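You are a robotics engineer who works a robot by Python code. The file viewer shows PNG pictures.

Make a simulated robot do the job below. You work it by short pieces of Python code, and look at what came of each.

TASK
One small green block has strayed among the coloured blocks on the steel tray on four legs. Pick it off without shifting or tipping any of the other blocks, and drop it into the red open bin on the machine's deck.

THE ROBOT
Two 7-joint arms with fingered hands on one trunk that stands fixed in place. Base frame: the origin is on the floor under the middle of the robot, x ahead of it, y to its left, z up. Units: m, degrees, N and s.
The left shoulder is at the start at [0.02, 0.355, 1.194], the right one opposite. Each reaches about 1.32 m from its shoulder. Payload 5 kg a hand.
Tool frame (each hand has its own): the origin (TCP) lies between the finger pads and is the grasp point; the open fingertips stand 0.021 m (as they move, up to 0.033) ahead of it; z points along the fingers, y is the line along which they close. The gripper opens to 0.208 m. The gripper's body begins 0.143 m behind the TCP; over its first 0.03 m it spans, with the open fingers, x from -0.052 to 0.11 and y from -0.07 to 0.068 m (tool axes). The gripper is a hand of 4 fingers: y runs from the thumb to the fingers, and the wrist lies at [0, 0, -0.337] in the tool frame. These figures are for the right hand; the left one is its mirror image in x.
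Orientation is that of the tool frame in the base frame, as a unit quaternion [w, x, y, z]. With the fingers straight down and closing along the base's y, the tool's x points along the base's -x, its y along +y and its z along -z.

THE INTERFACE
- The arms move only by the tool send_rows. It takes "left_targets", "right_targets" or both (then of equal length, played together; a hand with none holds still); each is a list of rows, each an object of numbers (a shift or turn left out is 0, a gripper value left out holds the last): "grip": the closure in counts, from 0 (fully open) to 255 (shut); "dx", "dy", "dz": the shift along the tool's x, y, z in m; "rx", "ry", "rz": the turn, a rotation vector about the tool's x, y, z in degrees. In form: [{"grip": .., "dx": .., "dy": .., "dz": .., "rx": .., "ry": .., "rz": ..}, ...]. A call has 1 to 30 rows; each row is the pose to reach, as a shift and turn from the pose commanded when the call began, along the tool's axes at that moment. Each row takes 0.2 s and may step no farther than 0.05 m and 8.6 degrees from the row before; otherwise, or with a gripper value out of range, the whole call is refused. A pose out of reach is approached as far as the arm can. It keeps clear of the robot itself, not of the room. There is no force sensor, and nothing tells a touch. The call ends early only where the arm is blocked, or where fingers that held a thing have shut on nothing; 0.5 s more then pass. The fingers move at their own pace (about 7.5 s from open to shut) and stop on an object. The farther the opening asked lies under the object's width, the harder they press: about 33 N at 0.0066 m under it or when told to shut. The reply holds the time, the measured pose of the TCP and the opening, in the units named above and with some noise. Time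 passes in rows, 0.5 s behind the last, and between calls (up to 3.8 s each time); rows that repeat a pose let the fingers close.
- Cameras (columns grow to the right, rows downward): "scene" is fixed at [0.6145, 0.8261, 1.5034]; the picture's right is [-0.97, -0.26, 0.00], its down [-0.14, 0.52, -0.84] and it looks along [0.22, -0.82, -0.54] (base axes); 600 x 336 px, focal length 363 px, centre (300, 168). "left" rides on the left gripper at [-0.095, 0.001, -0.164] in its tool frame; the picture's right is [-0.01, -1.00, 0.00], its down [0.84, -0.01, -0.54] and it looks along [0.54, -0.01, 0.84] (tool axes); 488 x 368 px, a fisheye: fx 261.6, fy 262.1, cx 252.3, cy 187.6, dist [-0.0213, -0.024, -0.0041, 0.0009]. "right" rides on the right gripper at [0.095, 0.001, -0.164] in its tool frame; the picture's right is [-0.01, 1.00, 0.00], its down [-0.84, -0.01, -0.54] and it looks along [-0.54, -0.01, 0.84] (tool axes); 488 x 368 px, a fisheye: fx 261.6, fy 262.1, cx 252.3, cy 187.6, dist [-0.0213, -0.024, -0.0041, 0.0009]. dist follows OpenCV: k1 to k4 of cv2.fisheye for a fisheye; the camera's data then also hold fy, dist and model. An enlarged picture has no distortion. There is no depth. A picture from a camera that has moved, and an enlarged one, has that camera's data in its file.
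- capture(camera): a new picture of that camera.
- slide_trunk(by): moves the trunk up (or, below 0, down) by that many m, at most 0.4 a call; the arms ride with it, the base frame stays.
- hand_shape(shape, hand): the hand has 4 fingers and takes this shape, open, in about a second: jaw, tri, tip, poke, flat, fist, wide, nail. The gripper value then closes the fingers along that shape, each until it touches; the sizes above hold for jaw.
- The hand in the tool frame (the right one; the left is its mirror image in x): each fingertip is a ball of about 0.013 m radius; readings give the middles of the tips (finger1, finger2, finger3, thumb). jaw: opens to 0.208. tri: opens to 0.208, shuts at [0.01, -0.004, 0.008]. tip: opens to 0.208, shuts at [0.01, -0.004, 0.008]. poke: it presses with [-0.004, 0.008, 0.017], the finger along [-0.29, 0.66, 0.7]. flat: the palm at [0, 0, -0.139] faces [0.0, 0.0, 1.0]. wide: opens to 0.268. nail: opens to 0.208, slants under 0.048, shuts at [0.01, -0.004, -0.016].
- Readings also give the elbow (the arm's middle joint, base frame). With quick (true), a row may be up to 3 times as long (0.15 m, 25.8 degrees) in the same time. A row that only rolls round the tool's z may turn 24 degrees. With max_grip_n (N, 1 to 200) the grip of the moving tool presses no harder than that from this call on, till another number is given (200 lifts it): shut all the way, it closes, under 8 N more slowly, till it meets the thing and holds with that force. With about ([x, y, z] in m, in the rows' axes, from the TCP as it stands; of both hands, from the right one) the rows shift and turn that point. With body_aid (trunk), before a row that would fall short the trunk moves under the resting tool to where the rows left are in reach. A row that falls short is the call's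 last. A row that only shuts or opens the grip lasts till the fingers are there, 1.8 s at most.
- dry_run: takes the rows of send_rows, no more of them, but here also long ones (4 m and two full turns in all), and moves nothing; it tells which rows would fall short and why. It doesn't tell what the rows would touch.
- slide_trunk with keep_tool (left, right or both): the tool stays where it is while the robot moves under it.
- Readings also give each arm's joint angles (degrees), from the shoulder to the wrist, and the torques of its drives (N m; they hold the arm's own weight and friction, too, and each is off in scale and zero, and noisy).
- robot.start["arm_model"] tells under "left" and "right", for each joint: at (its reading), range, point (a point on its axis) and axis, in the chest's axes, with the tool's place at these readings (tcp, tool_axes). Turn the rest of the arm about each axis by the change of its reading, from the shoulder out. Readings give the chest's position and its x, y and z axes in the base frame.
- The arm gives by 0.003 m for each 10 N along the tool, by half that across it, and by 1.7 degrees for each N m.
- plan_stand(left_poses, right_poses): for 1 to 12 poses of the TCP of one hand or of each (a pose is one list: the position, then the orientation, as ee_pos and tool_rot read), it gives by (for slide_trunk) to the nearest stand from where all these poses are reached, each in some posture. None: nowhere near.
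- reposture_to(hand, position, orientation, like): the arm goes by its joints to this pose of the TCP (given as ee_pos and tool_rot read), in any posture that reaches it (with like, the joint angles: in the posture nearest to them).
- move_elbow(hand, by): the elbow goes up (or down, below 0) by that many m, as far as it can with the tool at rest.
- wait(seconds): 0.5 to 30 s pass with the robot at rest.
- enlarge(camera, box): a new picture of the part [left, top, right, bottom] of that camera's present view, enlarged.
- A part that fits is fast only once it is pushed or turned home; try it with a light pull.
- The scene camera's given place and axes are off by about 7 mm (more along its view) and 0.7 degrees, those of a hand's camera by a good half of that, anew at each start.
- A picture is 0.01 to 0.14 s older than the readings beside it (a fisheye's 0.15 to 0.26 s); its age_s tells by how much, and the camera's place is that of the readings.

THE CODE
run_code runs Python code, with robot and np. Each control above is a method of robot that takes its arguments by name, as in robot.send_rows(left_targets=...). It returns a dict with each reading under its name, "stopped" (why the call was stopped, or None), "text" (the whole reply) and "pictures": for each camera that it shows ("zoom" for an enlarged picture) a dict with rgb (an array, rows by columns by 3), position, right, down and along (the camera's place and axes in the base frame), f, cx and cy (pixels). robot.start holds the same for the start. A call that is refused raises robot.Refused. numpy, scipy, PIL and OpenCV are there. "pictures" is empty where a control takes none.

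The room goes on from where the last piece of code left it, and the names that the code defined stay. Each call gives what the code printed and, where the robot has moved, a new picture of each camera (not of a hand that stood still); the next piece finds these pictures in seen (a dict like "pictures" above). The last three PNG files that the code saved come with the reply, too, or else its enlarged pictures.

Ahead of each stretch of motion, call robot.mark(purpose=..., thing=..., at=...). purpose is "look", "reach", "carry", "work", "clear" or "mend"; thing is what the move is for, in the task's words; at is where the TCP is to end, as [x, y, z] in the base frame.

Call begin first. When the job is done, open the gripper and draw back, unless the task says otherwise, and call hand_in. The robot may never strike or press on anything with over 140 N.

Request:
begin()

```text
The code runs in /workdir/runs/start0.
clock: 0.0
left_ee_pos: [0.4884, 0.2945, 1.1605]
left_tool_rot: [0.0, -0.041, 0.999, -0.001]
left_grip_width: 0.2077
left_shape: jaw
left_fingertips: [[-0.0293, 0.117, 0.0078], [0.0287, 0.1167, 0.0072], [0.0288, -0.1163, 0.0075], [-0.0292, -0.1172, 0.0081]]
left_joint angles: [102.8, 47.2, -65.7, 119.2, -64.1, 113.9, -5.7]
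left_joint torques: [43.1, -2.22, 21.66, -9.07, 0.25, -0.12, -0.08]
left_elbow: [0.3767, 0.7036, 1.293]
right_ee_pos: [0.7481, -0.2162, 1.2425]
right_tool_rot: [0.0, -0.042, 0.999, 0.0]
right_grip_width: 0.2077
right_shape: jaw
right_fingertips: [[0.0292, 0.1159, 0.009], [-0.0286, 0.1155, 0.0089], [-0.0287, -0.1159, 0.0091], [0.0292, -0.1171, 0.0081]]
right_joint angles: [119.6, 24.9, -92.9, 72.2, -66.8, 107.0, 135.5]
right_joint torques: [50.24, -10.12, 29.65, -2.48, -0.13, 0.81, -0.33]
right_elbow: [0.4374, -0.5369, 1.4305]
trunk travel left (down, up): [-0.572, 0.049]
chest position: [0.0001, -0.0012, 1.194]
chest axes: [[1.0, 0.0, -0.0008], [0.0, 1.0, 0.0], [0.0008, 0.0, 1.0]]
at 0 s; pictures: scene, right, left
```

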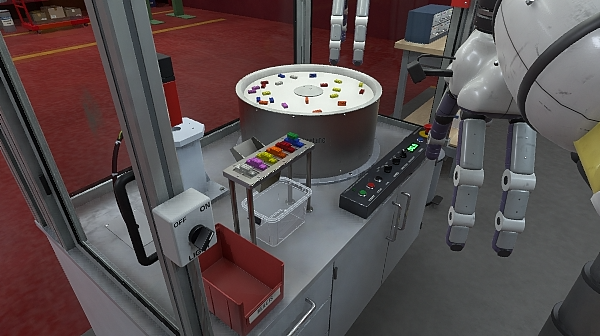

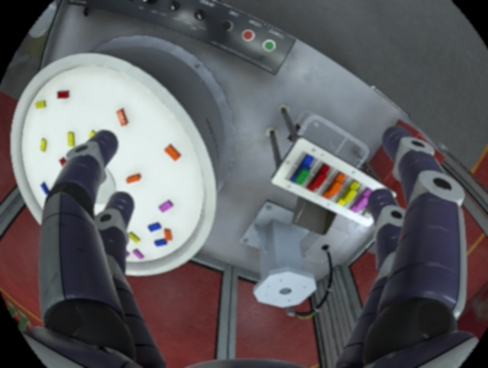

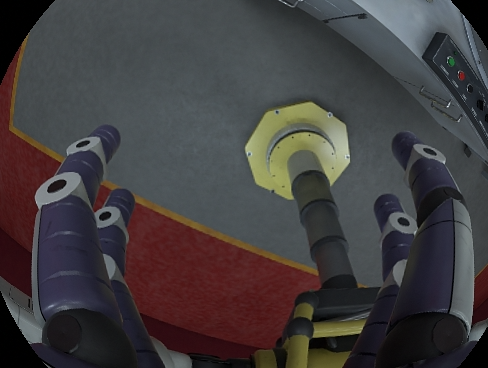

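```python
from PIL import Image
import json
print(robot.start.keys())
for k,p in robot.start['pictures'].items():
    print(k,{a:b for a,b in p.items() if a!='rgb'})
print(robot.start['arm_model'])
z1=robot.enlarge(camera='scene',box=[220,120,320,195])['pictures']['zoom']
z2=robot.enlarge(camera='right',box=[265,130,385,230])['pictures']['zoom']
z3=robot.enlarge(camera='scene',box=[130,90,400,336])['pictures']['zoom']
for z in (z1,z2,z3): print(z['rgb'].shape,{a:b for a,b in z.items() if a!='rgb'})
```

```text
dict_keys(['stopped', 'text', 'clock', 'left_ee_pos', 'left_tool_rot', 'left_grip_width', 'left_shape', 'left_fingertips', 'left_joint angles', 'left_joint torques', 'left_elbow', 'right_ee_pos', 'right_tool_rot', 'right_grip_width', 'right_shape', 'right_fingertips', 'right_joint angles', 'right_joint torques', 'right_elbow', 'trunk travel left (down, up)', 'chest position', 'chest axes', 'pictures', 'arm_model'])
scene {'position': array([0.6145, 0.8261, 1.5034]), 'right': array([-0.9668, -0.2557,  0.    ]), 'down': array([-0.1373,  0.5191, -0.8436]), 'along': array([ 0.2157, -0.8156, -0.537 ]), 'f': 362.9, 'cx': 300.0, 'cy': 168.0, 'age_s': 0.109}
right {'position': array([ 0.6525, -0.2228,  1.4074]), 'right': array([-6.490e-02,  9.978e-01,  7.000e-04]), 'down': array([0.8406, 0.0542, 0.5389]), 'along': array([ 0.5378,  0.0355, -0.8424]), 'f': 261.6, 'cx': 252.3, 'cy': 187.6, 'fy': 262.1, 'dist': array([-0.0213, -0.024 , -0.0041,  0.0009]), 'model': 'fisheye', 'age_s': 0.239}
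left {'position': array([0.5831, 0.3054, 1.3224]), 'right': array([ 9.720e-02, -9.953e-01,  5.000e-04]), 'down': array([-0.8388, -0.0818,  0.5382]), 'along': array([-0.5357, -0.0527, -0.8428]), 'f': 261.6, 'cx': 252.3, 'cy': 187.6, 'fy': 262.1, 'dist': array([-0.0213, -0.024 , -0.0041,  0.0009]), 'model': 'fisheye', 'age_s': 0.193}
{'left': {'at': [102.83, 47.19, -65.69, 119.19, -64.09, 113.93, -5.7], 'range': [[-66.0, 170.0], [-23.0, 147.0], [-147.0, 147.0], [2.0, 144.0], [-164.0, 164.0], [-115.0, 115.0], [-172.0, 172.0]], 'point': [[0.02, 0.2686, 0.0], [0.02, 0.3553, 0.0], [0.1213, 0.4675, 0.0231], [0.3785, 0.7062, 0.0973], [0.4352, 0.5835, 0.1734], [0.4884, 0.2961, 0.3034], [0.4884, 0.2961, 0.2484]], 'axis': [[0.0, -1.0, 0.0], [-0.222, 0.0, 0.975], [-0.6626, -0.7336, -0.1509], [0.4968, -0.2798, -0.8215], [-0.1662, 0.8984, -0.4065], [0.9833, 0.1822, 0.0007], [-0.0008, 0.0008, 1.0]], 'slides': [False, False, False, False, False, False, False], 'tcp': [0.4887, 0.2959, -0.0338], 'tool_axes': [[-0.9965, -0.0836, -0.0008], [-0.0836, 0.9965, -0.0008], [0.0008, -0.0008, -1.0]]}, 'right': {'at': [119.6, 24.88, -92.86, 72.22, -66.85, 106.99, 135.49], 'range': [[-66.0, 170.0], [-23.0, 147.0], [-147.0, 147.0], [2.0, 144.0], [-164.0, 164.0], [-115.0, 115.0], [-172.0, 172.0]], 'point': [[0.02, -0.2686, 0.0], [0.02, -0.3553, 0.0], [0.1407, -0.4196, 0.0685], [0.4365, -0.536, 0.2344], [0.5522, -0.4507, 0.2925], [0.748, -0.2158, 0.3863], [0.7481, -0.2157, 0.3313]], 'axis': [[0.0, -1.0, 0.0], [0.4938, 0.0, -0.8696], [0.7889, -0.4207, 0.448], [-0.475, 0.0453, 0.8788], [0.6123, 0.7343, 0.2931], [-0.7679, 0.6405, -0.0006], [0.0011, 0.0003, -1.0]], 'slides': [False, False, False, False, False, False, False], 'tcp': [0.7484, -0.2157, 0.0491], 'tool_axes': [[-0.9967, -0.0816, -0.0011], [-0.0816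, 0.9967, 0.0002], [0.0011, 0.0003, -1.0]]}}
(336, 600, 3) {'position': array([0.6145, 0.8261, 1.5034]), 'right': array([-0.9668, -0.2557,  0.    ]), 'down': array([-0.1373,  0.5191, -0.8436]), 'along': array([ 0.2157, -0.8156, -0.537 ]), 'f': 1625.8, 'cx': 434.4, 'cy': 215.0, 'age_s': 0.109}
(488, 488, 3) {'position': array([ 0.6525, -0.2228,  1.4074]), 'right': array([-6.490e-02,  9.978e-01,  7.000e-04]), 'down': array([0.8406, 0.0542, 0.5389]), 'along': array([ 0.5378,  0.0355, -0.8424]), 'f': 931.0, 'cx': -45.3, 'cy': 275.3, 'age_s': 0.239}
(336, 600, 3) {'position': array([0.6145, 0.8261, 1.5034]), 'right': array([-0.9668, -0.2557,  0.    ]), 'down': array([-0.1373,  0.5191, -0.8436]), 'along': array([ 0.2157, -0.8156, -0.537 ]), 'f': 495.7, 'cx': 347.8, 'cy': 106.5, 'age_s': 0.109}
at 0 s; pictures: 002_zoom.png, 003_zoom.png, 004_zoom.png
```

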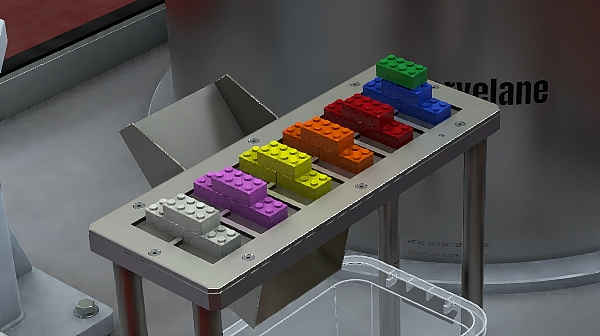

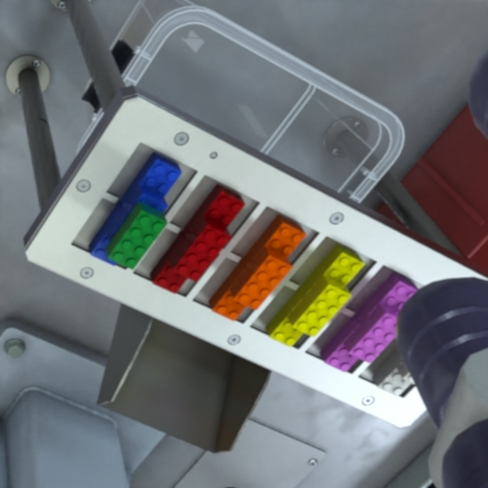

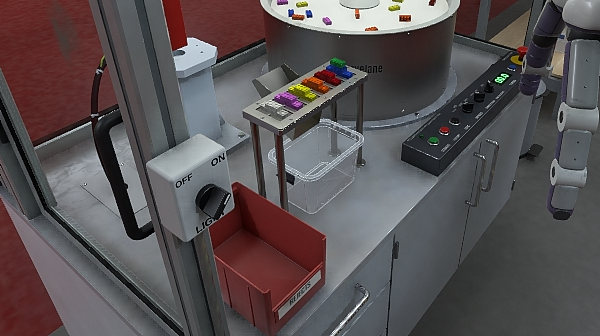

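```python
za=robot.enlarge(camera='scene',box=[272,124,316,154])['pictures']['zoom']
zb=robot.enlarge(camera='right',box=[280,148,324,192])['pictures']['zoom']
for z in (za,zb): print(z['rgb'].shape,{a:b for a,b in z.items() if a!='rgb'})
Image.fromarray(za['rgb']).resize((1200,672),Image.LANCZOS).save('a.png')
Image.fromarray(zb['rgb']).resize((976,976),Image.LANCZOS).save('b.png')
S=robot.start['pictures']
Image.fromarray(S['scene']['rgb']).resize((1800,1008),Image.LANCZOS).save('c.png')
```

```text
(336, 600, 3) {'position': array([0.6145, 0.8261, 1.5034]), 'right': array([-0.9668, -0.2557,  0.    ]), 'down': array([-0.1373,  0.5191, -0.8436]), 'along': array([ 0.2157, -0.8156, -0.537 ]), 'f': 4064.6, 'cx': 367.2, 'cy': 492.8, 'age_s': 0.109}
(488, 488, 3) {'position': array([ 0.6525, -0.2228,  1.4074]), 'right': array([-6.490e-02,  9.978e-01,  7.000e-04]), 'down': array([0.8406, 0.0542, 0.5389]), 'along': array([ 0.5378,  0.0355, -0.8424]), 'f': 1820.5, 'cx': -111.5, 'cy': 370.8, 'age_s': 0.239}
at 0 s; pictures: a.png, b.png, c.png
```

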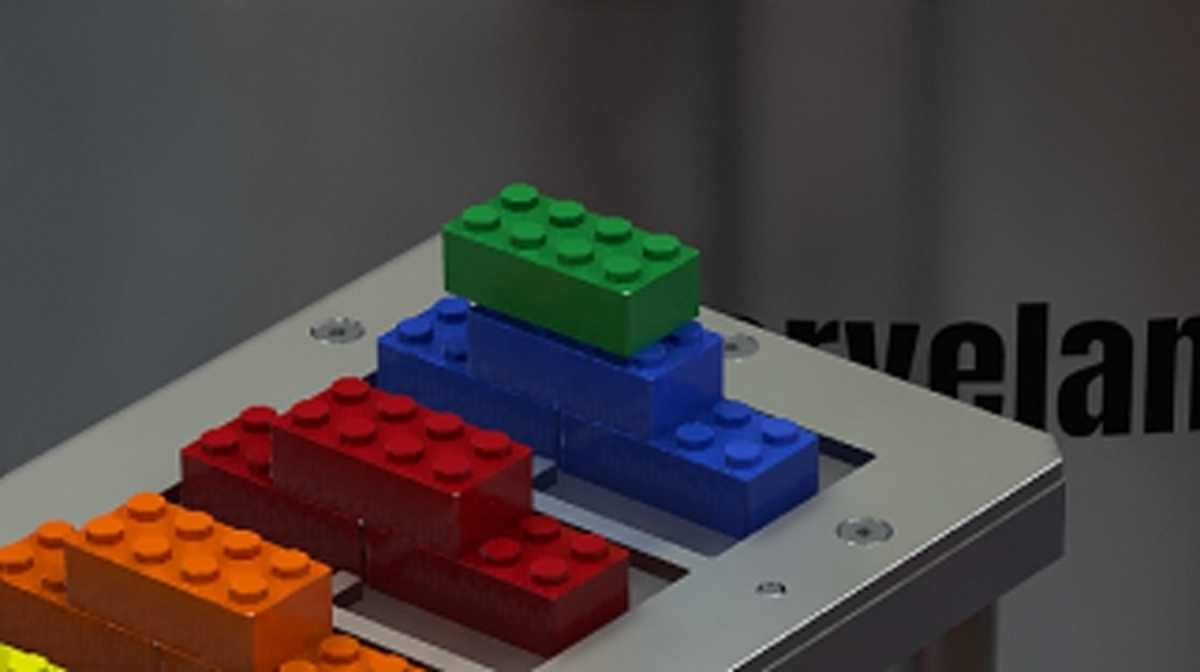

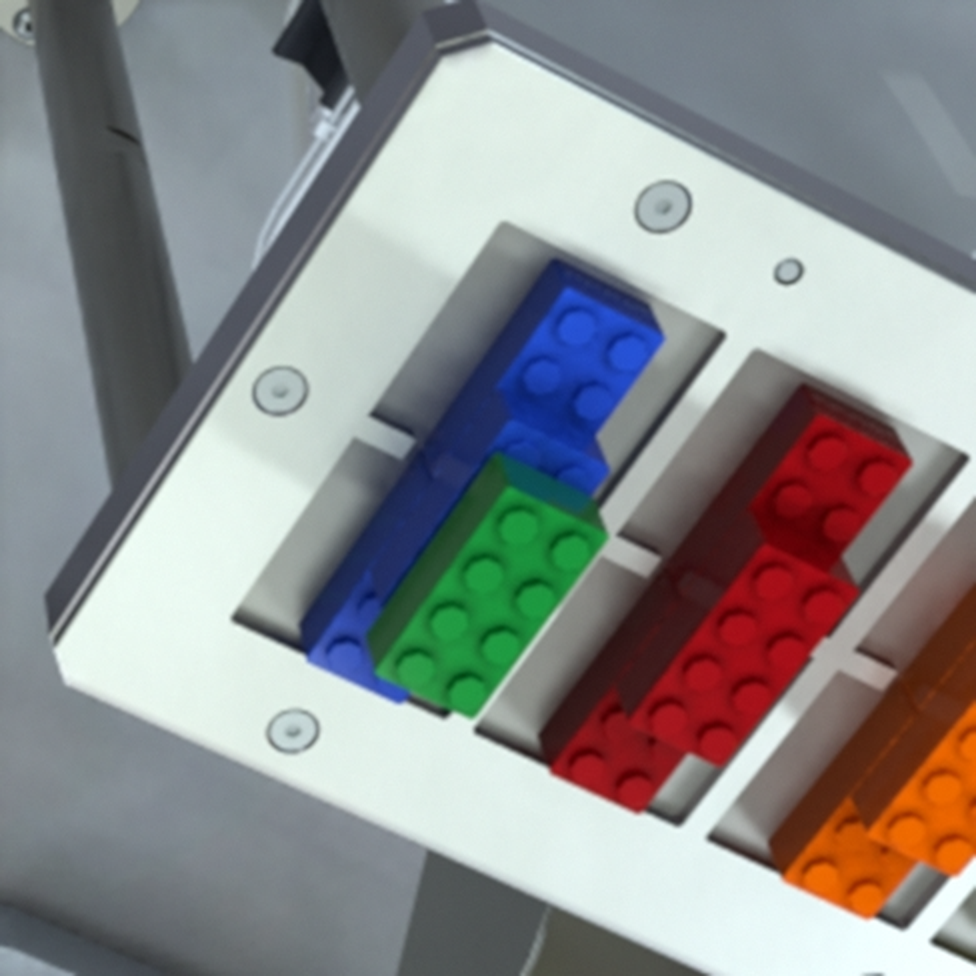

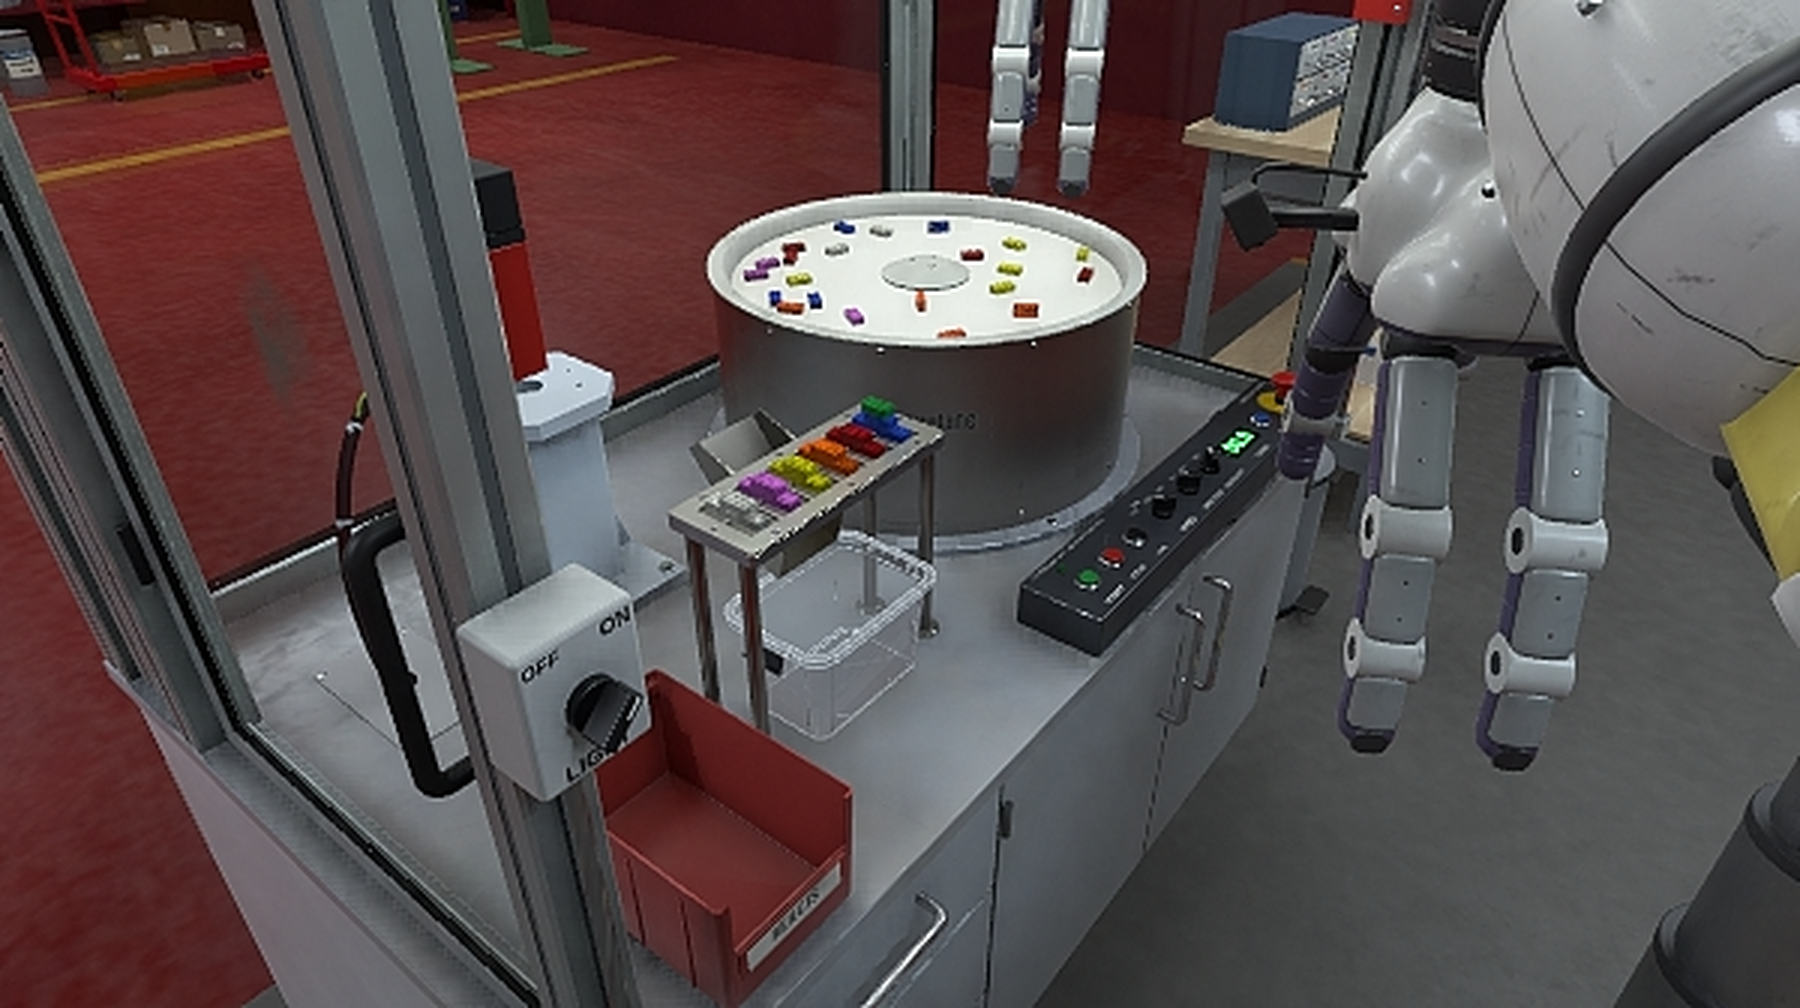

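```python
import cv2
from scipy.spatial.transform import Rotation as Rot
def ray(p,u,v,s=1):
    u=(u+0.5)/s-0.5 if s!=1 else u; v=(v+0.5)/s-0.5 if s!=1 else v
    if p.get('model')=='fisheye':
        K=np.array([[p['f'],0,p['cx']],[0,p['fy'],p['cy']],[0,0,1.]])
        x,y=cv2.fisheye.undistortPoints(np.array([[[u,v]]],float),K,np.array(p['dist'],float))[0,0]
    else:
        x=(u-p['cx'])/p['f'];y=(v-p['cy'])/p['f']
    d=p['right']*x+p['down']*y+p['along']
    return np.array(p['position']),d/np.linalg.norm(d)
def tri(*rs):
    A=sum(np.eye(3)-np.outer(d,d) for o,d in rs);b=sum((np.eye(3)-np.outer(d,d))@o for o,d in rs)
    X=np.linalg.solve(A,b)
    return X,[float(np.linalg.norm(np.cross(X-o,d))) for o,d in rs]
def atz(r,z):
    o,d=r;return o+d*(z-o[2])/d[2]
def proj(p,X):
    d=np.array(X)-p['position'];c=np.array([d@p['right'],d@p['down'],d@p['along']])
    if p.get('model')=='fisheye':
        r=np.hypot(c[0],c[1]);th=np.arctan2(r,c[2]);k=p['dist']
        td=th*(1+k[0]*th**2+k[1]*th**4+k[2]*th**6+k[3]*th**8)
        return np.array([p['cx']+p['f']*td*c[0]/r,p['cy']+p['fy']*td*c[1]/r])
    return np.array([p['cx']+p['f']*c[0]/c[2],p['cy']+p['f']*c[1]/c[2]])
np.set_printoptions(precision=4,suppress=True)
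pairs={'g_nr':((627,293),(607,535)),'g_fr':((699,251),(507,487)),'g_nl':((444,226),(472,718)),'g_fl':((516,187),(377,673)),
's1':((864,530),(663,206)),'s2':((337,329),(292,731)),'s3':((735,345),(279,390)),'s4':((769,589),(788,271)),
'b1_nr':((749,484),(664,337)),'b1_fr':((817,437),(566,287)),'b2_nr':((652,379),(608,469)),'r2_nr':((457,495),(860,594)),'r2_fr':((532,448),(764,544))}
P={}
for k,(a,b) in pairs.items():
    P[k],e=tri(ray(za,*a,2),ray(zb,*b,2));print(k,P[k],np.round(e,4))
print(np.linalg.norm(P['g_nr']-P['g_nl']),np.linalg.norm(P['g_nr']-P['g_fr']))
d=P['g_nl']-P['g_nr'];print(np.degrees(np.arctan2(d[1],d[0])))
d=P['s2']-P['s1'];print(np.degrees(np.arctan2(d[1],d[0])))
# deck: leg feet
print('foot',tri(ray(S['scene'],868,607,3),ray(z2,27,77)))
print('foot',tri(ray(S['scene'],928,629,3),ray(S['right'],284,109)))
print('bolt',tri(ray(z1,86,305),ray(z2,15,347)))
print('greenbtn',tri(ray(S['scene'],1087,576,3),ray(S['right'],269,45)))
print('ped',tri(ray(S['scene'],528,385,3),ray(S['right'],286,291)))
```

```text
g_nr [ 0.8746 -0.1015  0.9997] [0.0001 0.0001]
g_fr [ 0.8684 -0.1155  0.9998] [0.0001 0.0001]
g_nl [ 0.9036 -0.114   0.9995] [0.0003 0.0003]
g_fl [ 0.8974 -0.1277  0.9995] [0.0003 0.0003]
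s1 [ 0.8405 -0.0952  0.972 ] [0.0002 0.0002]
s2 [ 0.9247 -0.1317  0.9717] [0.0006 0.0006]
s3 [ 0.8703 -0.1412  0.9721] [0. 0.]
s4 [ 0.8488 -0.0769  0.9717] [0.0001 0.0001]
b1_nr [ 0.856  -0.0932  0.978 ] [0.0004 0.0004]
b1_fr [ 0.85   -0.1073  0.9783] [0. 0.]
b2_nr [ 0.8709 -0.0998  0.9882] [0.0001 0.0001]
r2_nr [ 0.8873 -0.0627  0.9881] [0.0002 0.0002]
r2_fr [ 0.8809 -0.0771  0.9882] [0.0001 0.0001]
0.03159126710654908 0.015327053426597919
-23.442319187182648
-23.452691408623494
foot (array([ 0.9112, -0.149 ,  0.7117]), [0.0015156602332847358, 0.0015156602332849667])
foot (array([ 0.8348, -0.124 ,  0.7151]), [0.0010453505941901745, 0.0010453505941902203])
bolt (array([ 1.1578, -0.1351,  0.7354]), [0.0025602736380123574, 0.002560273638012671])
greenbtn (array([ 0.6638, -0.1831,  0.7796]), [0.001548715021751763, 0.0015487150217519325])
ped (array([ 1.2665, -0.0875,  0.9837]), [0.0036339400665860336, 0.003633940066586113])
at 0 s; pictures: none, as the robot has not moved
```

```python
th=np.radians(-23.45);U=np.array([np.cos(th),np.sin(th),0]);V=np.array([-np.sin(th),np.cos(th),0]);Z=np.array([0,0,1.])
def uv(X): return np.array([X@U,X@V,X[2]])
def w(u,v,z): return U*u+V*v+Z*z
zc=robot.enlarge(camera='scene',box=[140,175,310,336])['pictures']['zoom']
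zd=robot.enlarge(camera='right',box=[330,100,488,280])['pictures']['zoom']
Image.fromarray(zc['rgb']).resize((1800,1008),Image.LANCZOS).save('a.png')
Image.fromarray(zd['rgb']).resize((976,976),Image.LANCZOS).save('b.png')
Image.fromarray(S['right']['rgb']).resize((1464,1104),Image.LANCZOS).save('c.png')
for k in P: print(k,uv(P[k]))
```

```text
g_nr [0.8427 0.255  0.9997]
g_fr [0.8427 0.2396 0.9998]
g_nl [0.8743 0.255  0.9995]
g_fl [0.8741 0.24   0.9995]
s1 [0.8089 0.2472 0.972 ]
s2 [0.9008 0.2472 0.9717]
s3 [0.8546 0.2168 0.9721]
s4 [0.8093 0.2672 0.9717]
b1_nr [0.8224 0.2552 0.978 ]
b1_fr [0.8225 0.2398 0.9783]
b2_nr [0.8387 0.255  0.9882]
r2_nr [0.8389 0.2955 0.9881]
r2_fr [0.8388 0.2798 0.9882]
at 0 s; pictures: a.png, b.png, c.png
```

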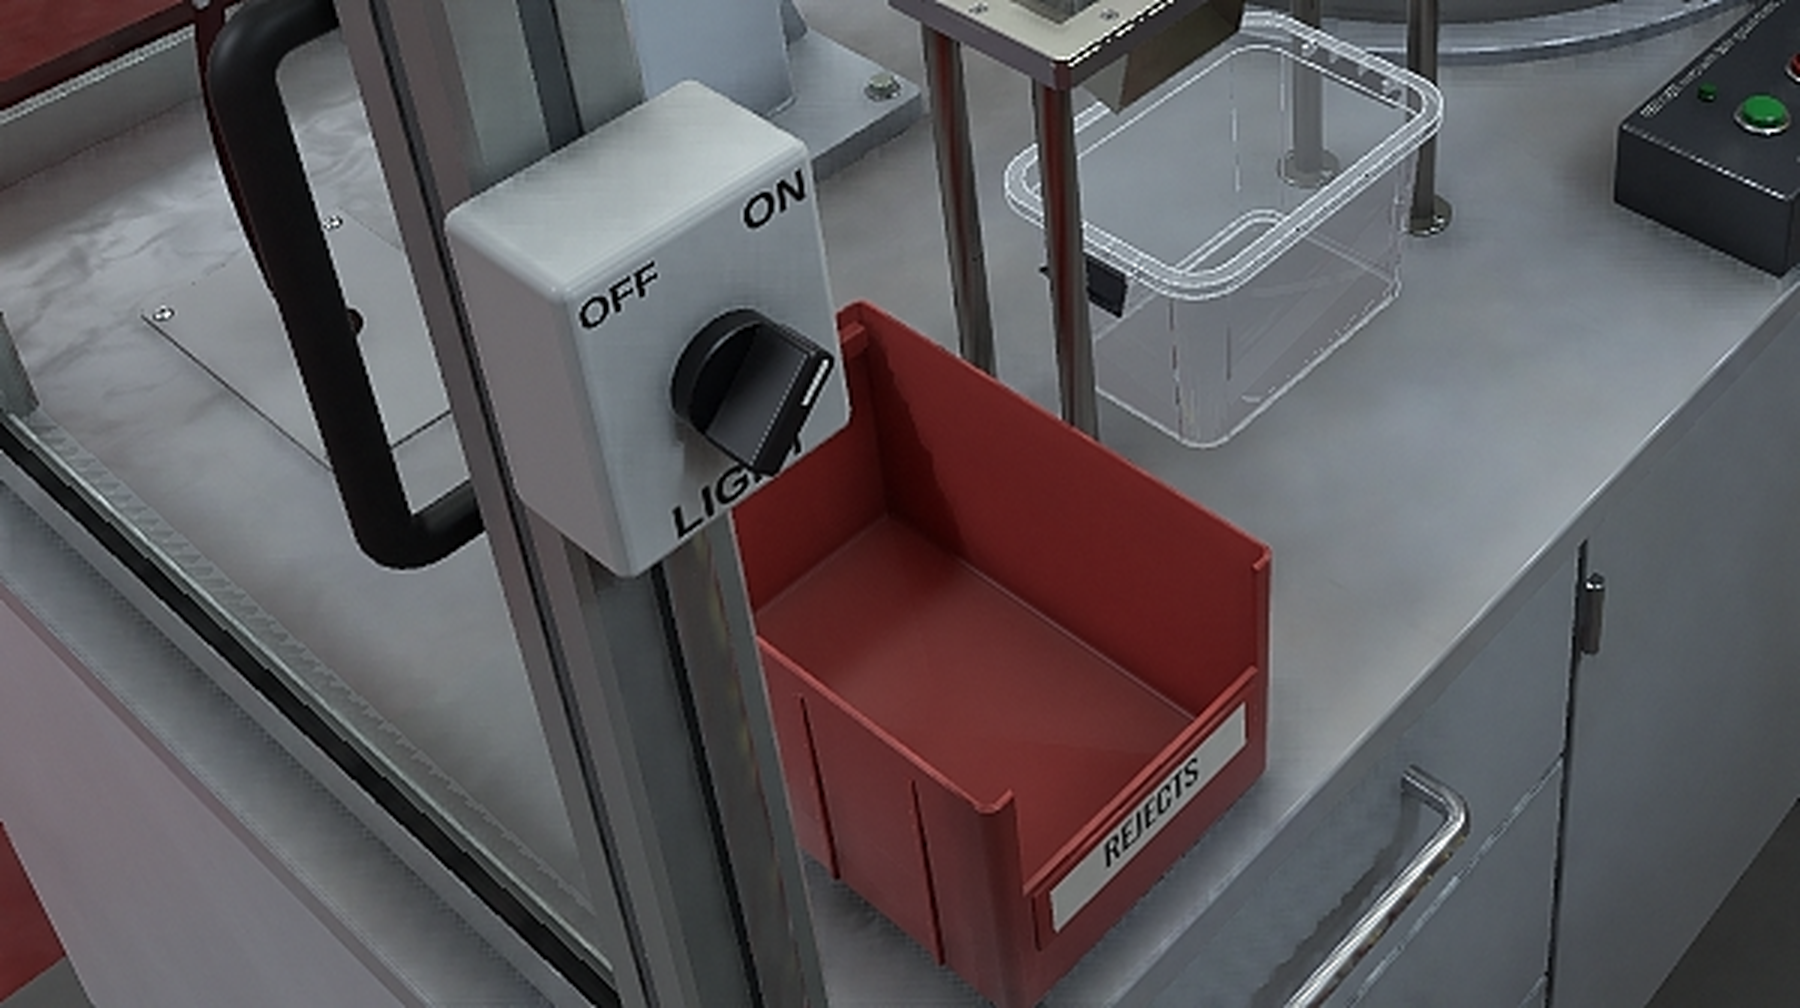

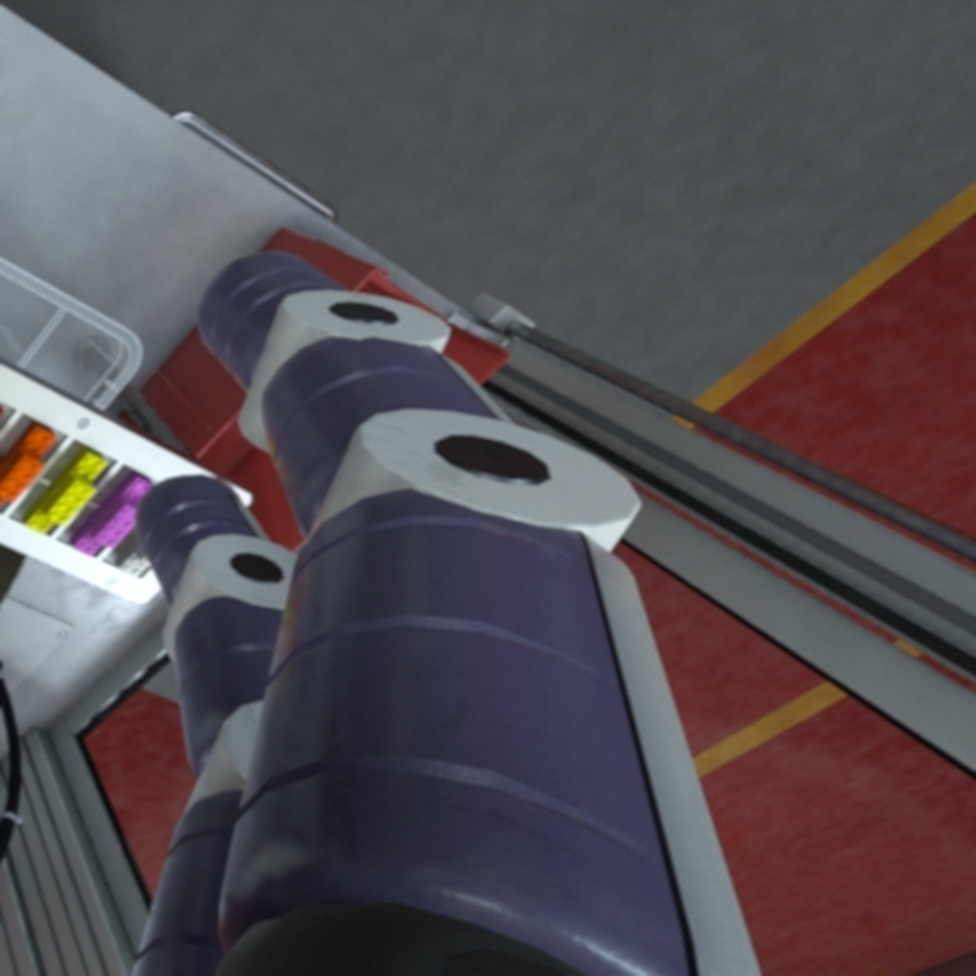

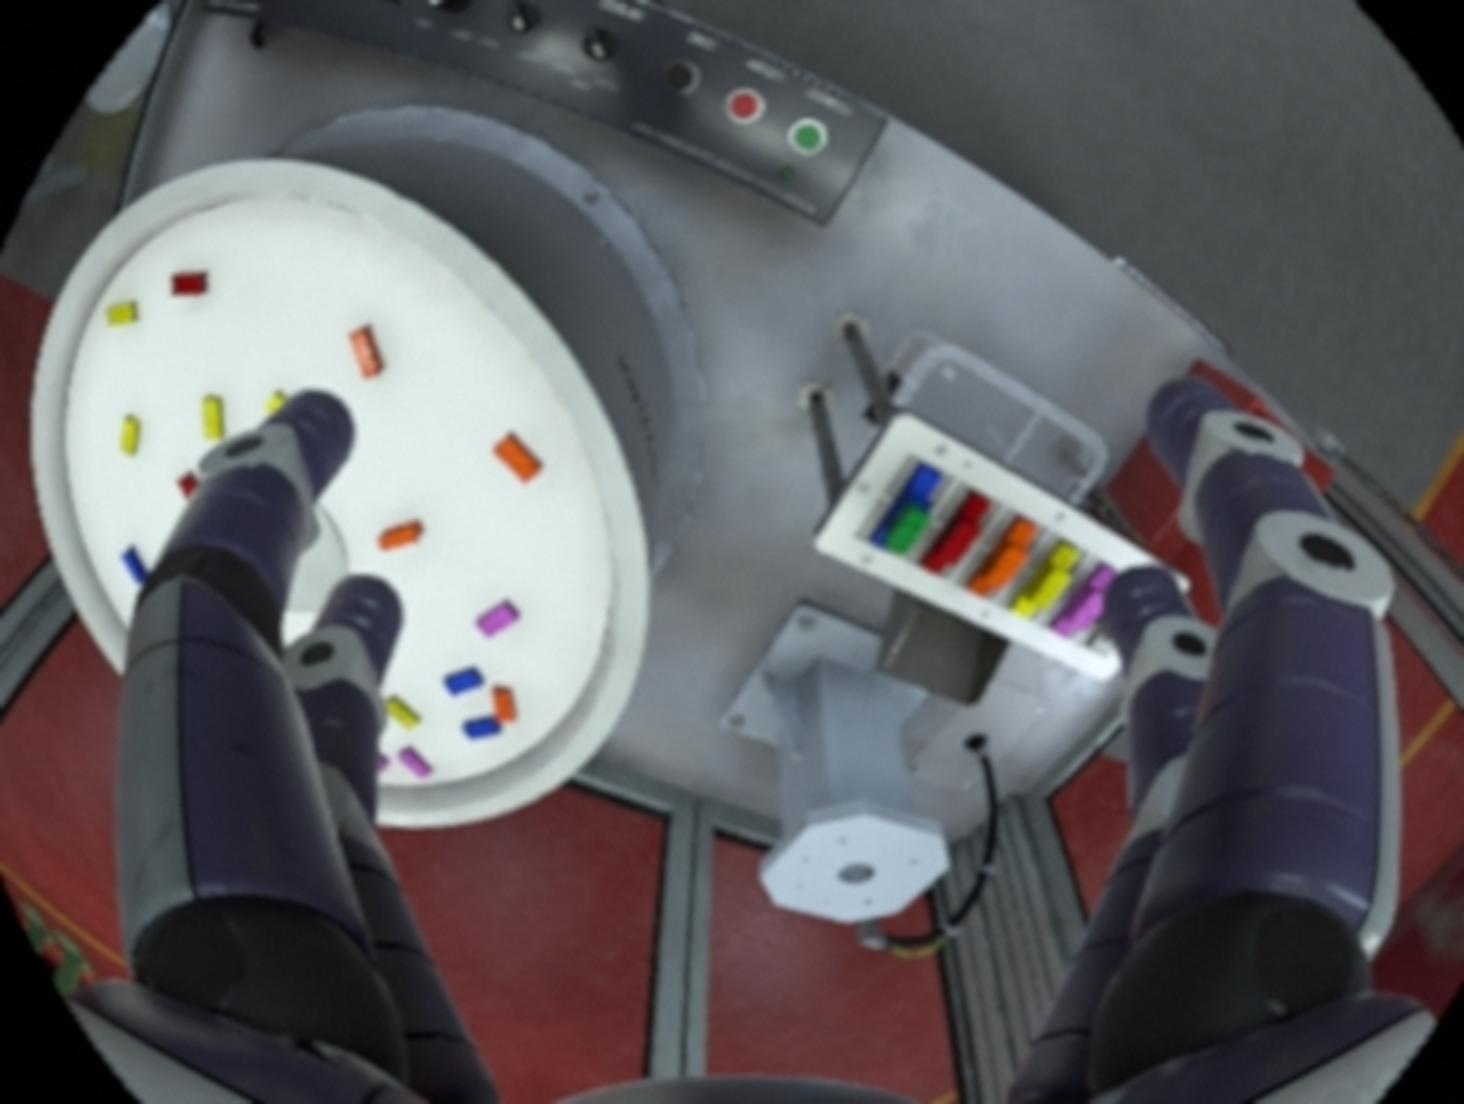

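```python
for n,a,b in [('bin top front right',(1268,548),(383,270)),('bin bot front right',(1266,770),(283,229)),('bin top front left',(990,812),(510,355)),('bin top back right',(858,302),(198,458))]:
    X,e=tri(ray(zc,*a,3),ray(zd,*b,2));print(n,X,uv(X),e)
zd_=0.713
for n,a in [('bot fr',(1266,770)),('bot fl',(1020,1012)),('bot br in',(886,515)),('deck edge',(1500,590)),('deck edge2',(1200,890)),('side',(300,740))]:
    print(n,uv(atz(ray(zc,*a,3),zd_)))
for zt in (0.82,0.835,0.85):
  for n,a in [('top fr',(1268,548)),('top fl',(990,812)),('top br',(858,302))]:
    print(zt,n,uv(atz(ray(zc,*a,3),zt)))
for n,a in [('tray',(89,228)),('tray',(214,291)),('tray',(499,108))]:
    print(n,uv(atz(ray(z1,*a),0.972)))
print('cam',uv(S['scene']['position']),uv(S['right']['position']))
# post: plan-view rays
def plan(r):
    o,d=r;o=uv(o);d=uv(d);return o[:2],d[:2]/np.linalg.norm(d[:2])
for n,r in [('post r edge',ray(zc,735,520,3)),('post r edge up',ray(S['scene'],440,20,3)),('post l edge',ray(zc,480,530,3)),('box r',ray(zc,805,145,3)),('box l',ray(zc,565,295,3)),('handle',ray(zc,300,300,3)),('R post top',ray(zd,900,500,2)),('R post mid',ray(zd,900,640,2)),('R post bot',ray(zd,900,725,2))]:
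    o,d=plan(r);print(n,[ (u_,round(float(o[1]+d[1]*(u_-o[0])/d[0]),3)) for u_ in (0.55,0.6,0.63,0.66,0.7)])
# bowl rim
for a in [(708,265),(1146,265),(930,345),(925,192)]:
    print([uv(atz(ray(S['scene'],*a,3),z_)) for z_ in (0.98,1.02)])
for a in [(648,580),(560,330),(420,826),(35,400)]:
    print([uv(atz(ray(S['right'],*a,3),z_)) for z_ in (0.98,1.02)])
```

```text
bin top front right [0.811  0.2408 0.842 ] [0.6482 0.5436 0.842 ] [0.0008763646265501061, 0.0008763646265499267]
bin bot front right [0.8161 0.2432 0.7131] [0.6519 0.5479 0.7131] [0.0026801022667442553, 0.0026801022667444266]
bin top front left [0.8705 0.3749 0.8365] [0.6494 0.6904 0.8365] [0.0014305099950332623, 0.0014305099950332925]
bin top back right [0.9956 0.1686 0.8493] [0.8463 0.5509 0.8493] [0.02126993324202762, 0.021269933242027854]
bot fr [0.6493 0.5472 0.713 ]
bot fl [0.6514 0.6865 0.713 ]
bot br in [0.8811 0.549  0.713 ]
deck edge [0.6293 0.4082 0.713 ]
deck edge2 [0.6331 0.6061 0.713 ]
side [0.9778 0.7872 0.713 ]
0.82 top fr [0.6609 0.5282 0.82  ]
0.82 top fl [0.658  0.6824 0.82  ]
0.82 top br [0.902 0.531 0.82 ]
0.835 top fr [0.6516 0.5386 0.835 ]
0.835 top fl [0.6487 0.6894 0.835 ]
0.835 top br [0.8874 0.5413 0.835 ]
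0.85 top fr [0.6422 0.549  0.85  ]
0.85 top fl [0.6394 0.6964 0.85  ]
0.85 top br [0.8728 0.5517 0.85  ]
tray [0.906  0.4869 0.972 ]
tray [0.8004 0.4873 0.972 ]
tray [0.8013 0.2135 0.972 ]
cam [0.235  1.0024 1.5034] [0.6873 0.0553 1.4074]
post r edge [(0.55, 0.819), (0.6, 0.79), (0.63, 0.772), (0.66, 0.755), (0.7, 0.731)]
post r edge up [(0.55, 0.818), (0.6, 0.788), (0.63, 0.771), (0.66, 0.753), (0.7, 0.73)]
post l edge [(0.55, 0.87), (0.6, 0.849), (0.63, 0.837), (0.66, 0.824), (0.7, 0.807)]
box r [(0.55, 0.786), (0.6, 0.752), (0.63, 0.732), (0.66, 0.711), (0.7, 0.684)]
box l [(0.55, 0.843), (0.6, 0.818), (0.63, 0.803), (0.66, 0.787), (0.7, 0.767)]
handle [(0.55, 0.888), (0.6, 0.869), (0.63, 0.858), (0.66, 0.847), (0.7, 0.833)]
R post top [(0.55, 1.497), (0.6, 0.972), (0.63, 0.657), (0.66, 0.342), (0.7, -0.078)]
R post mid [(0.55, 14.559), (0.6, 9.276), (0.63, 6.107), (0.66, 2.937), (0.7, -1.29)]
R post bot [(0.55, -3.448), (0.6, -2.172), (0.63, -1.406), (0.66, -0.641), (0.7, 0.38)]
[array([1.3308, 0.0399, 0.98  ]), array([1.2471, 0.1134, 1.02  ])]
[array([ 0.8598, -0.3316,  0.98  ]), array([ 0.8121, -0.2297,  1.02  ])]
[array([0.9325, 0.0636, 0.98  ]), array([0.8792, 0.1353, 1.02  ])]
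[array([ 1.3028, -0.4147,  0.98  ]), array([ 1.2212, -0.3064,  1.02  ])]
[array([0.9748, 0.1216, 0.98  ]), array([0.9479, 0.1154, 1.02  ])]
[array([0.8415, 0.0081, 0.98  ]), array([0.827 , 0.0125, 1.02  ])]
[array([1.3419, 0.0286, 0.98  ]), array([1.2806, 0.0311, 1.02  ])]
[array([ 1.0654, -0.4485,  0.98  ]), array([ 1.03  , -0.4013,  1.02  ])]
at 0 s; pictures: none, as the robot has not moved
```

```python
f1=robot.enlarge(camera='scene',box=[436,210,526,262])['pictures']['zoom']
f2=robot.enlarge(camera='left',box=[60,110,140,190])['pictures']['zoom']
f3=robot.enlarge(camera='scene',box=[305,20,395,70])['pictures']['zoom']
Image.fromarray(f1['rgb']).resize((1200,672),Image.LANCZOS).save('a.png')
Image.fromarray(f2['rgb']).resize((976,976),Image.LANCZOS).save('b.png')
Image.fromarray(f3['rgb']).resize((1200,672),Image.LANCZOS).save('c.png')
```

```text
at 0 s; pictures: a.png, b.png, c.png
```

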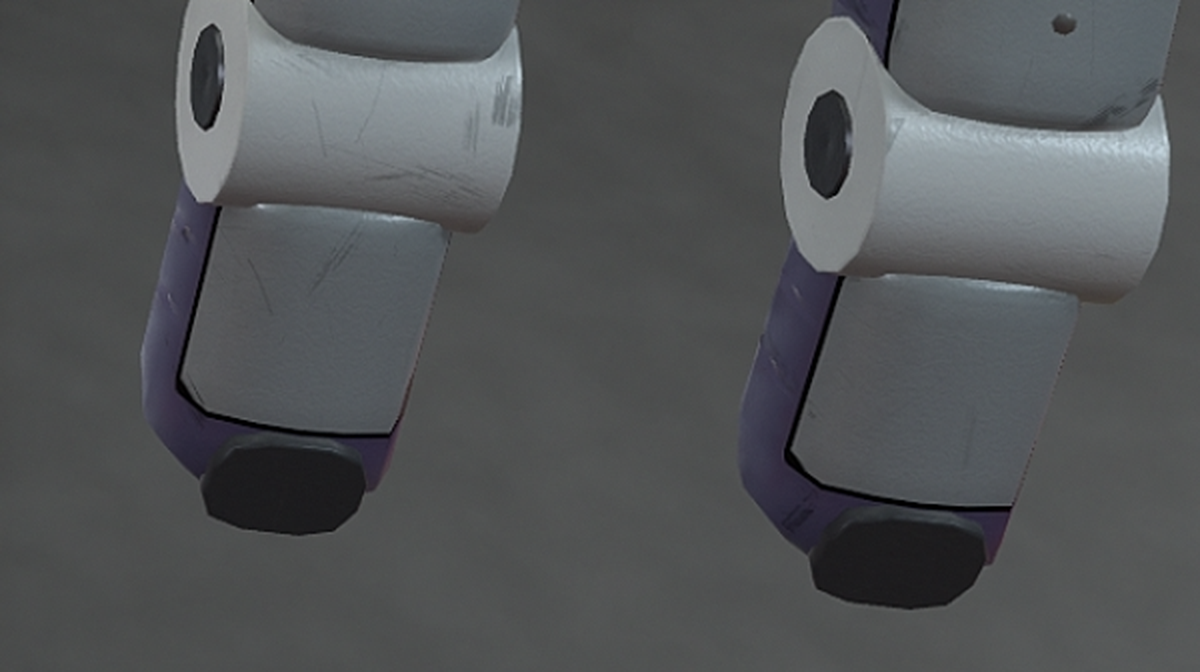

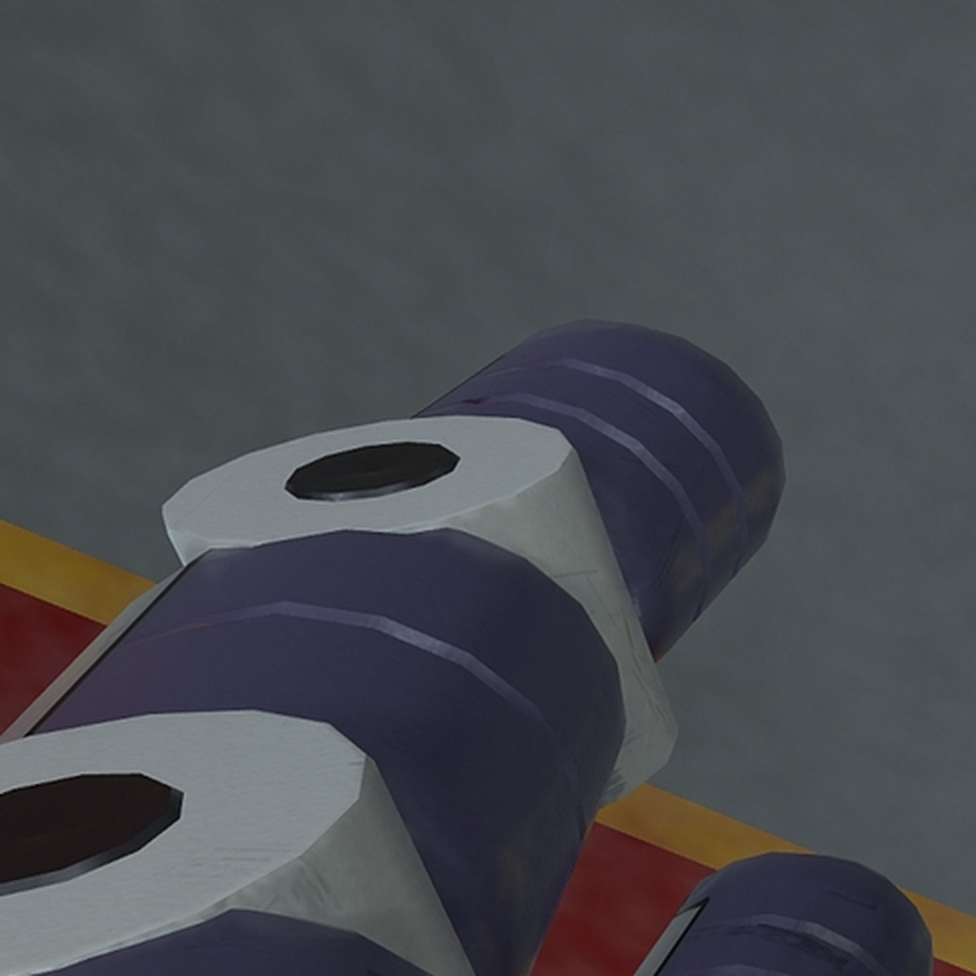

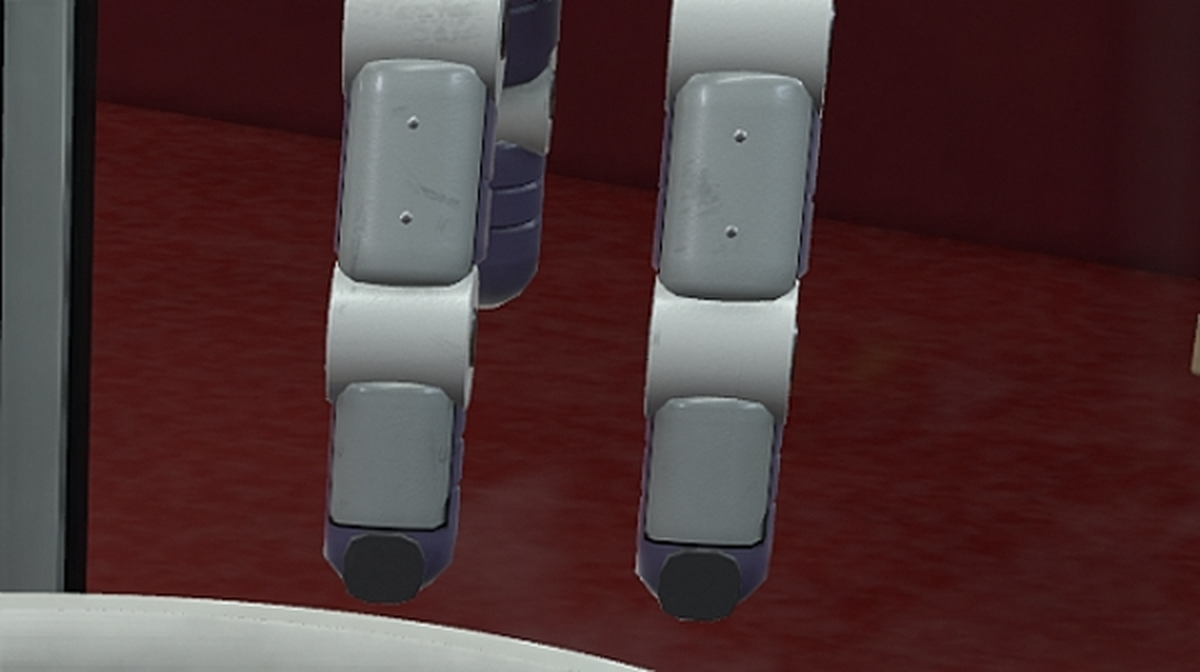

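```python
def Rq(q): return Rot.from_quat([q[1],q[2],q[3],q[0]])
def qR(R): x,y,z,w_=R.as_quat(); return [w_,x,y,z]
Rg=Rot.from_matrix(np.column_stack([-V,-U,-Z]))
print(np.linalg.det(Rg.as_matrix()))
G=(P['g_nr']+P['g_fr']+P['g_nl']+P['g_fl'])/4;print(G,uv(G))
cur_p=np.array(robot.start['right_ee_pos']);cur_R=Rq(robot.start['right_tool_rot'])
def row(p,R,g=None,p0=None,R0=None):
    p0=cur_p if p0 is None else p0;R0=cur_R if R0 is None else R0
    d=R0.inv().apply(p-p0);r=(R0.inv()*R).as_rotvec(degrees=True)
    o=dict(dx=float(d[0]),dy=float(d[1]),dz=float(d[2]),rx=float(r[0]),ry=float(r[1]),rz=float(r[2]))
    if g is not None:o['grip']=float(g)
    return o
pg=G-Rg.apply([0.01,-0.004,0.008])
print(robot.plan_stand(right_poses=[list(pg)+qR(Rg)])['text'])
print(robot.plan_stand(right_poses=[list(pg)+qR(Rg),list(w(0.75,0.62,0.80))+qR(Rg)])['text'])
for tu,tv in [(0,0),(20,10),(25,15),(20,20),(30,15)]:
    Rb=Rot.from_rotvec(-V*tu+U*tv,degrees=True)*Rg
    pb=w(0.76,0.62,0.81)
    wr=pb+Rb.apply([0,0,-0.337])
    print(tu,tv,uv(wr),np.linalg.norm(wr-[0.02,-0.355,1.194]))
    print(robot.dry_run(right_targets=[row(pg+Z*0.06,Rg),row(pg,Rg),row(pg+Z*0.07,Rg),row(w(0.74,0.6,1.05),Rb),row(pb,Rb)])['text'])
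```

```text
0.9999999999999994
[ 0.886  -0.1147  0.9996] [0.8585 0.2474 0.9996]
by: 0.0
by: None
0 0 [0.76  0.62  1.147] 1.1144440172959265
right hand would fall short: row 4, 5 (row 4: the arm is stretched; short by 0.229 m and 0.0 degrees; no clear posture reaches the last pose from here; with body_aid the robot looks for a place from which the rows are in reach)
right fingertips at the last pose, as now bent (base frame): [[0.828, 0.286, 0.802], [0.851, 0.34, 0.802], [1.064, 0.247, 0.802], [1.041, 0.193, 0.803]]
20 10 [0.6453 0.5627 1.1217] 1.0080790035048777
right hand would fall short: row 4, 5 (row 4: the arm would meet the robot's body; short by 0.111 m and 7.0 degrees; no clear posture reaches the last pose from here; it does with the tool turned by [25.0, -12.0, 10.0] degrees about the base axes; with body_aid the robot looks for a place from which the rows are in reach)
right fingertips at the last pose, as now bent (base frame): [[0.84, 0.287, 0.758], [0.861, 0.34, 0.768], [1.058, 0.246, 0.847], [1.038, 0.193, 0.838]]
25 15 [0.6192 0.5355 1.1043] 0.9733024415450603
right hand would fall short: row 4, 5 (row 4: the arm would meet the robot's body; short by 0.055 m and 5.0 degrees; no clear posture reaches the last pose from here; it does with the tool turned by [12.0, -6.0, 6.0] degrees about the base axes; with body_aid the robot looks for a place from which the rows are in reach)
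right fingertips at the last pose, as now bent (base frame): [[0.847, 0.289, 0.747], [0.866, 0.342, 0.762], [1.054, 0.245, 0.859], [1.035, 0.192, 0.845]]
20 20 [0.6471 0.5071 1.1068] 0.9620478737586432
right hand would fall short: row 4, 5 (row 4: the arm would meet the robot's body; short by 0.011 m and 1.0 degrees; no clear posture reaches the last pose from here; it does with the tool turned by [13.0, -6.0, 5.0] degrees about the base axes; with body_aid the robot looks for a place from which the rows are in reach)
right fingertips at the last pose, as now bent (base frame): [[0.843, 0.292, 0.754], [0.862, 0.344, 0.774], [1.056, 0.244, 0.851], [1.038, 0.192, 0.833]]
30 15 [0.5935 0.5367 1.0909] 0.9638079194444416
right hand would fall short: row 4, 5 (row 4: the arm would meet the robot's body; short by 0.045 m and 4.0 degrees; no clear posture reaches the last pose from here; it does with the tool turned by [12.0, -6.0, 7.0] degrees about the base axes; with body_aid the robot looks for a place from which the rows are in reach)
right fingertips at the last pose, as now bent (base frame): [[0.852, 0.288, 0.739], [0.871, 0.341, 0.753], [1.049, 0.246, 0.868], [1.031, 0.193, 0.855]]
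at 0 s; pictures: scene
```

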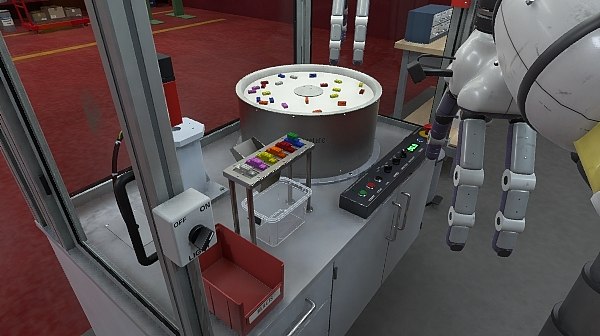

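```python
print(robot.plan_stand(right_poses=[list(w(0.75,0.61,0.82))+qR(Rg)])['text'])
for tu,tv,u_,v_,z_ in [(20,22,0.75,0.61,0.82),(15,22,0.74,0.61,0.82),(10,25,0.73,0.61,0.82),(22,25,0.75,0.61,0.82),(25,25,0.76,0.615,0.81),(20,30,0.75,0.615,0.82)]:
    Rb=Rot.from_rotvec(-V*tu+U*tv,degrees=True)*Rg
    pb=w(u_,v_,z_)
    wr=pb+Rb.apply([0,0,-0.337])
    print(tu,tv,uv(wr),np.linalg.norm(wr-[0.02,-0.355,1.194]),'cam',uv(pb+Rb.apply([0.11,0,-0.164])))
    print(robot.dry_run(right_targets=[row(pg+Z*0.06,Rg),row(pg,Rg),row(pg+Z*0.06,Rg),row(w(0.72,0.42,1.03),Rot.from_rotvec((-V*tu+U*tv)*0.6,degrees=True)*Rg),row(w(0.71,0.57,0.92),Rb),row(pb,Rb)])['text'])
```

```text
by: None
20 22 [0.6376 0.4863 1.1126] 0.9389139242112499 cam [0.7025 0.4477 0.922 ]
every row is in reach
right fingertips at the last pose, as now bent (base frame): [[0.831, 0.288, 0.764], [0.849, 0.339, 0.785], [1.043, 0.238, 0.862], [1.025, 0.187, 0.842]]
15 22 [0.6549 0.4852 1.1213] 0.9462055933251642 cam [0.704  0.4472 0.9259]
right hand would fall short: row 6 (row 6: the arm would meet the robot's body; short by 0.005 m and 0.0 degrees; the last pose is in reach with the trunk moved by -0.05 m; with body_aid the robot looks for a place from which the rows are in reach)
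right fingertips at the last pose, as now bent (base frame): [[0.817, 0.292, 0.773], [0.836, 0.343, 0.794], [1.037, 0.243, 0.853], [1.018, 0.192, 0.832]]
10 25 [0.6733 0.4683 1.1205] 0.941881758288899 cam [0.7065 0.4413 0.92  ]
every row is in reach
right fingertips at the last pose, as now bent (base frame): [[0.805, 0.297, 0.781], [0.824, 0.346, 0.805], [1.03, 0.247, 0.844], [1.011, 0.197, 0.821]]
22 25 [0.6278 0.4711 1.1017] 0.9219102230060107 cam [0.6995 0.4426 0.9117]
every row is in reach
right fingertips at the last pose, as now bent (base frame): [[0.834, 0.29, 0.759], [0.85, 0.34, 0.783], [1.04, 0.237, 0.867], [1.024, 0.186, 0.844]]
25 25 [0.6221 0.4771 1.0849] 0.9260512153903433 cam [0.703  0.448  0.8987]
every row is in reach
right fingertips at the last pose, as now bent (base frame): [[0.848, 0.291, 0.744], [0.864, 0.341, 0.768], [1.049, 0.237, 0.863], [1.033, 0.186, 0.84]]
20 30 [0.64   0.45   1.0924] 0.9112609698232824 cam [0.7062 0.4393 0.8987]
every row is in reach
right fingertips at the last pose, as now bent (base frame): [[0.835, 0.298, 0.761], [0.851, 0.346, 0.79], [1.043, 0.24, 0.865], [1.028, 0.191, 0.838]]
at 0 s; pictures: scene
```

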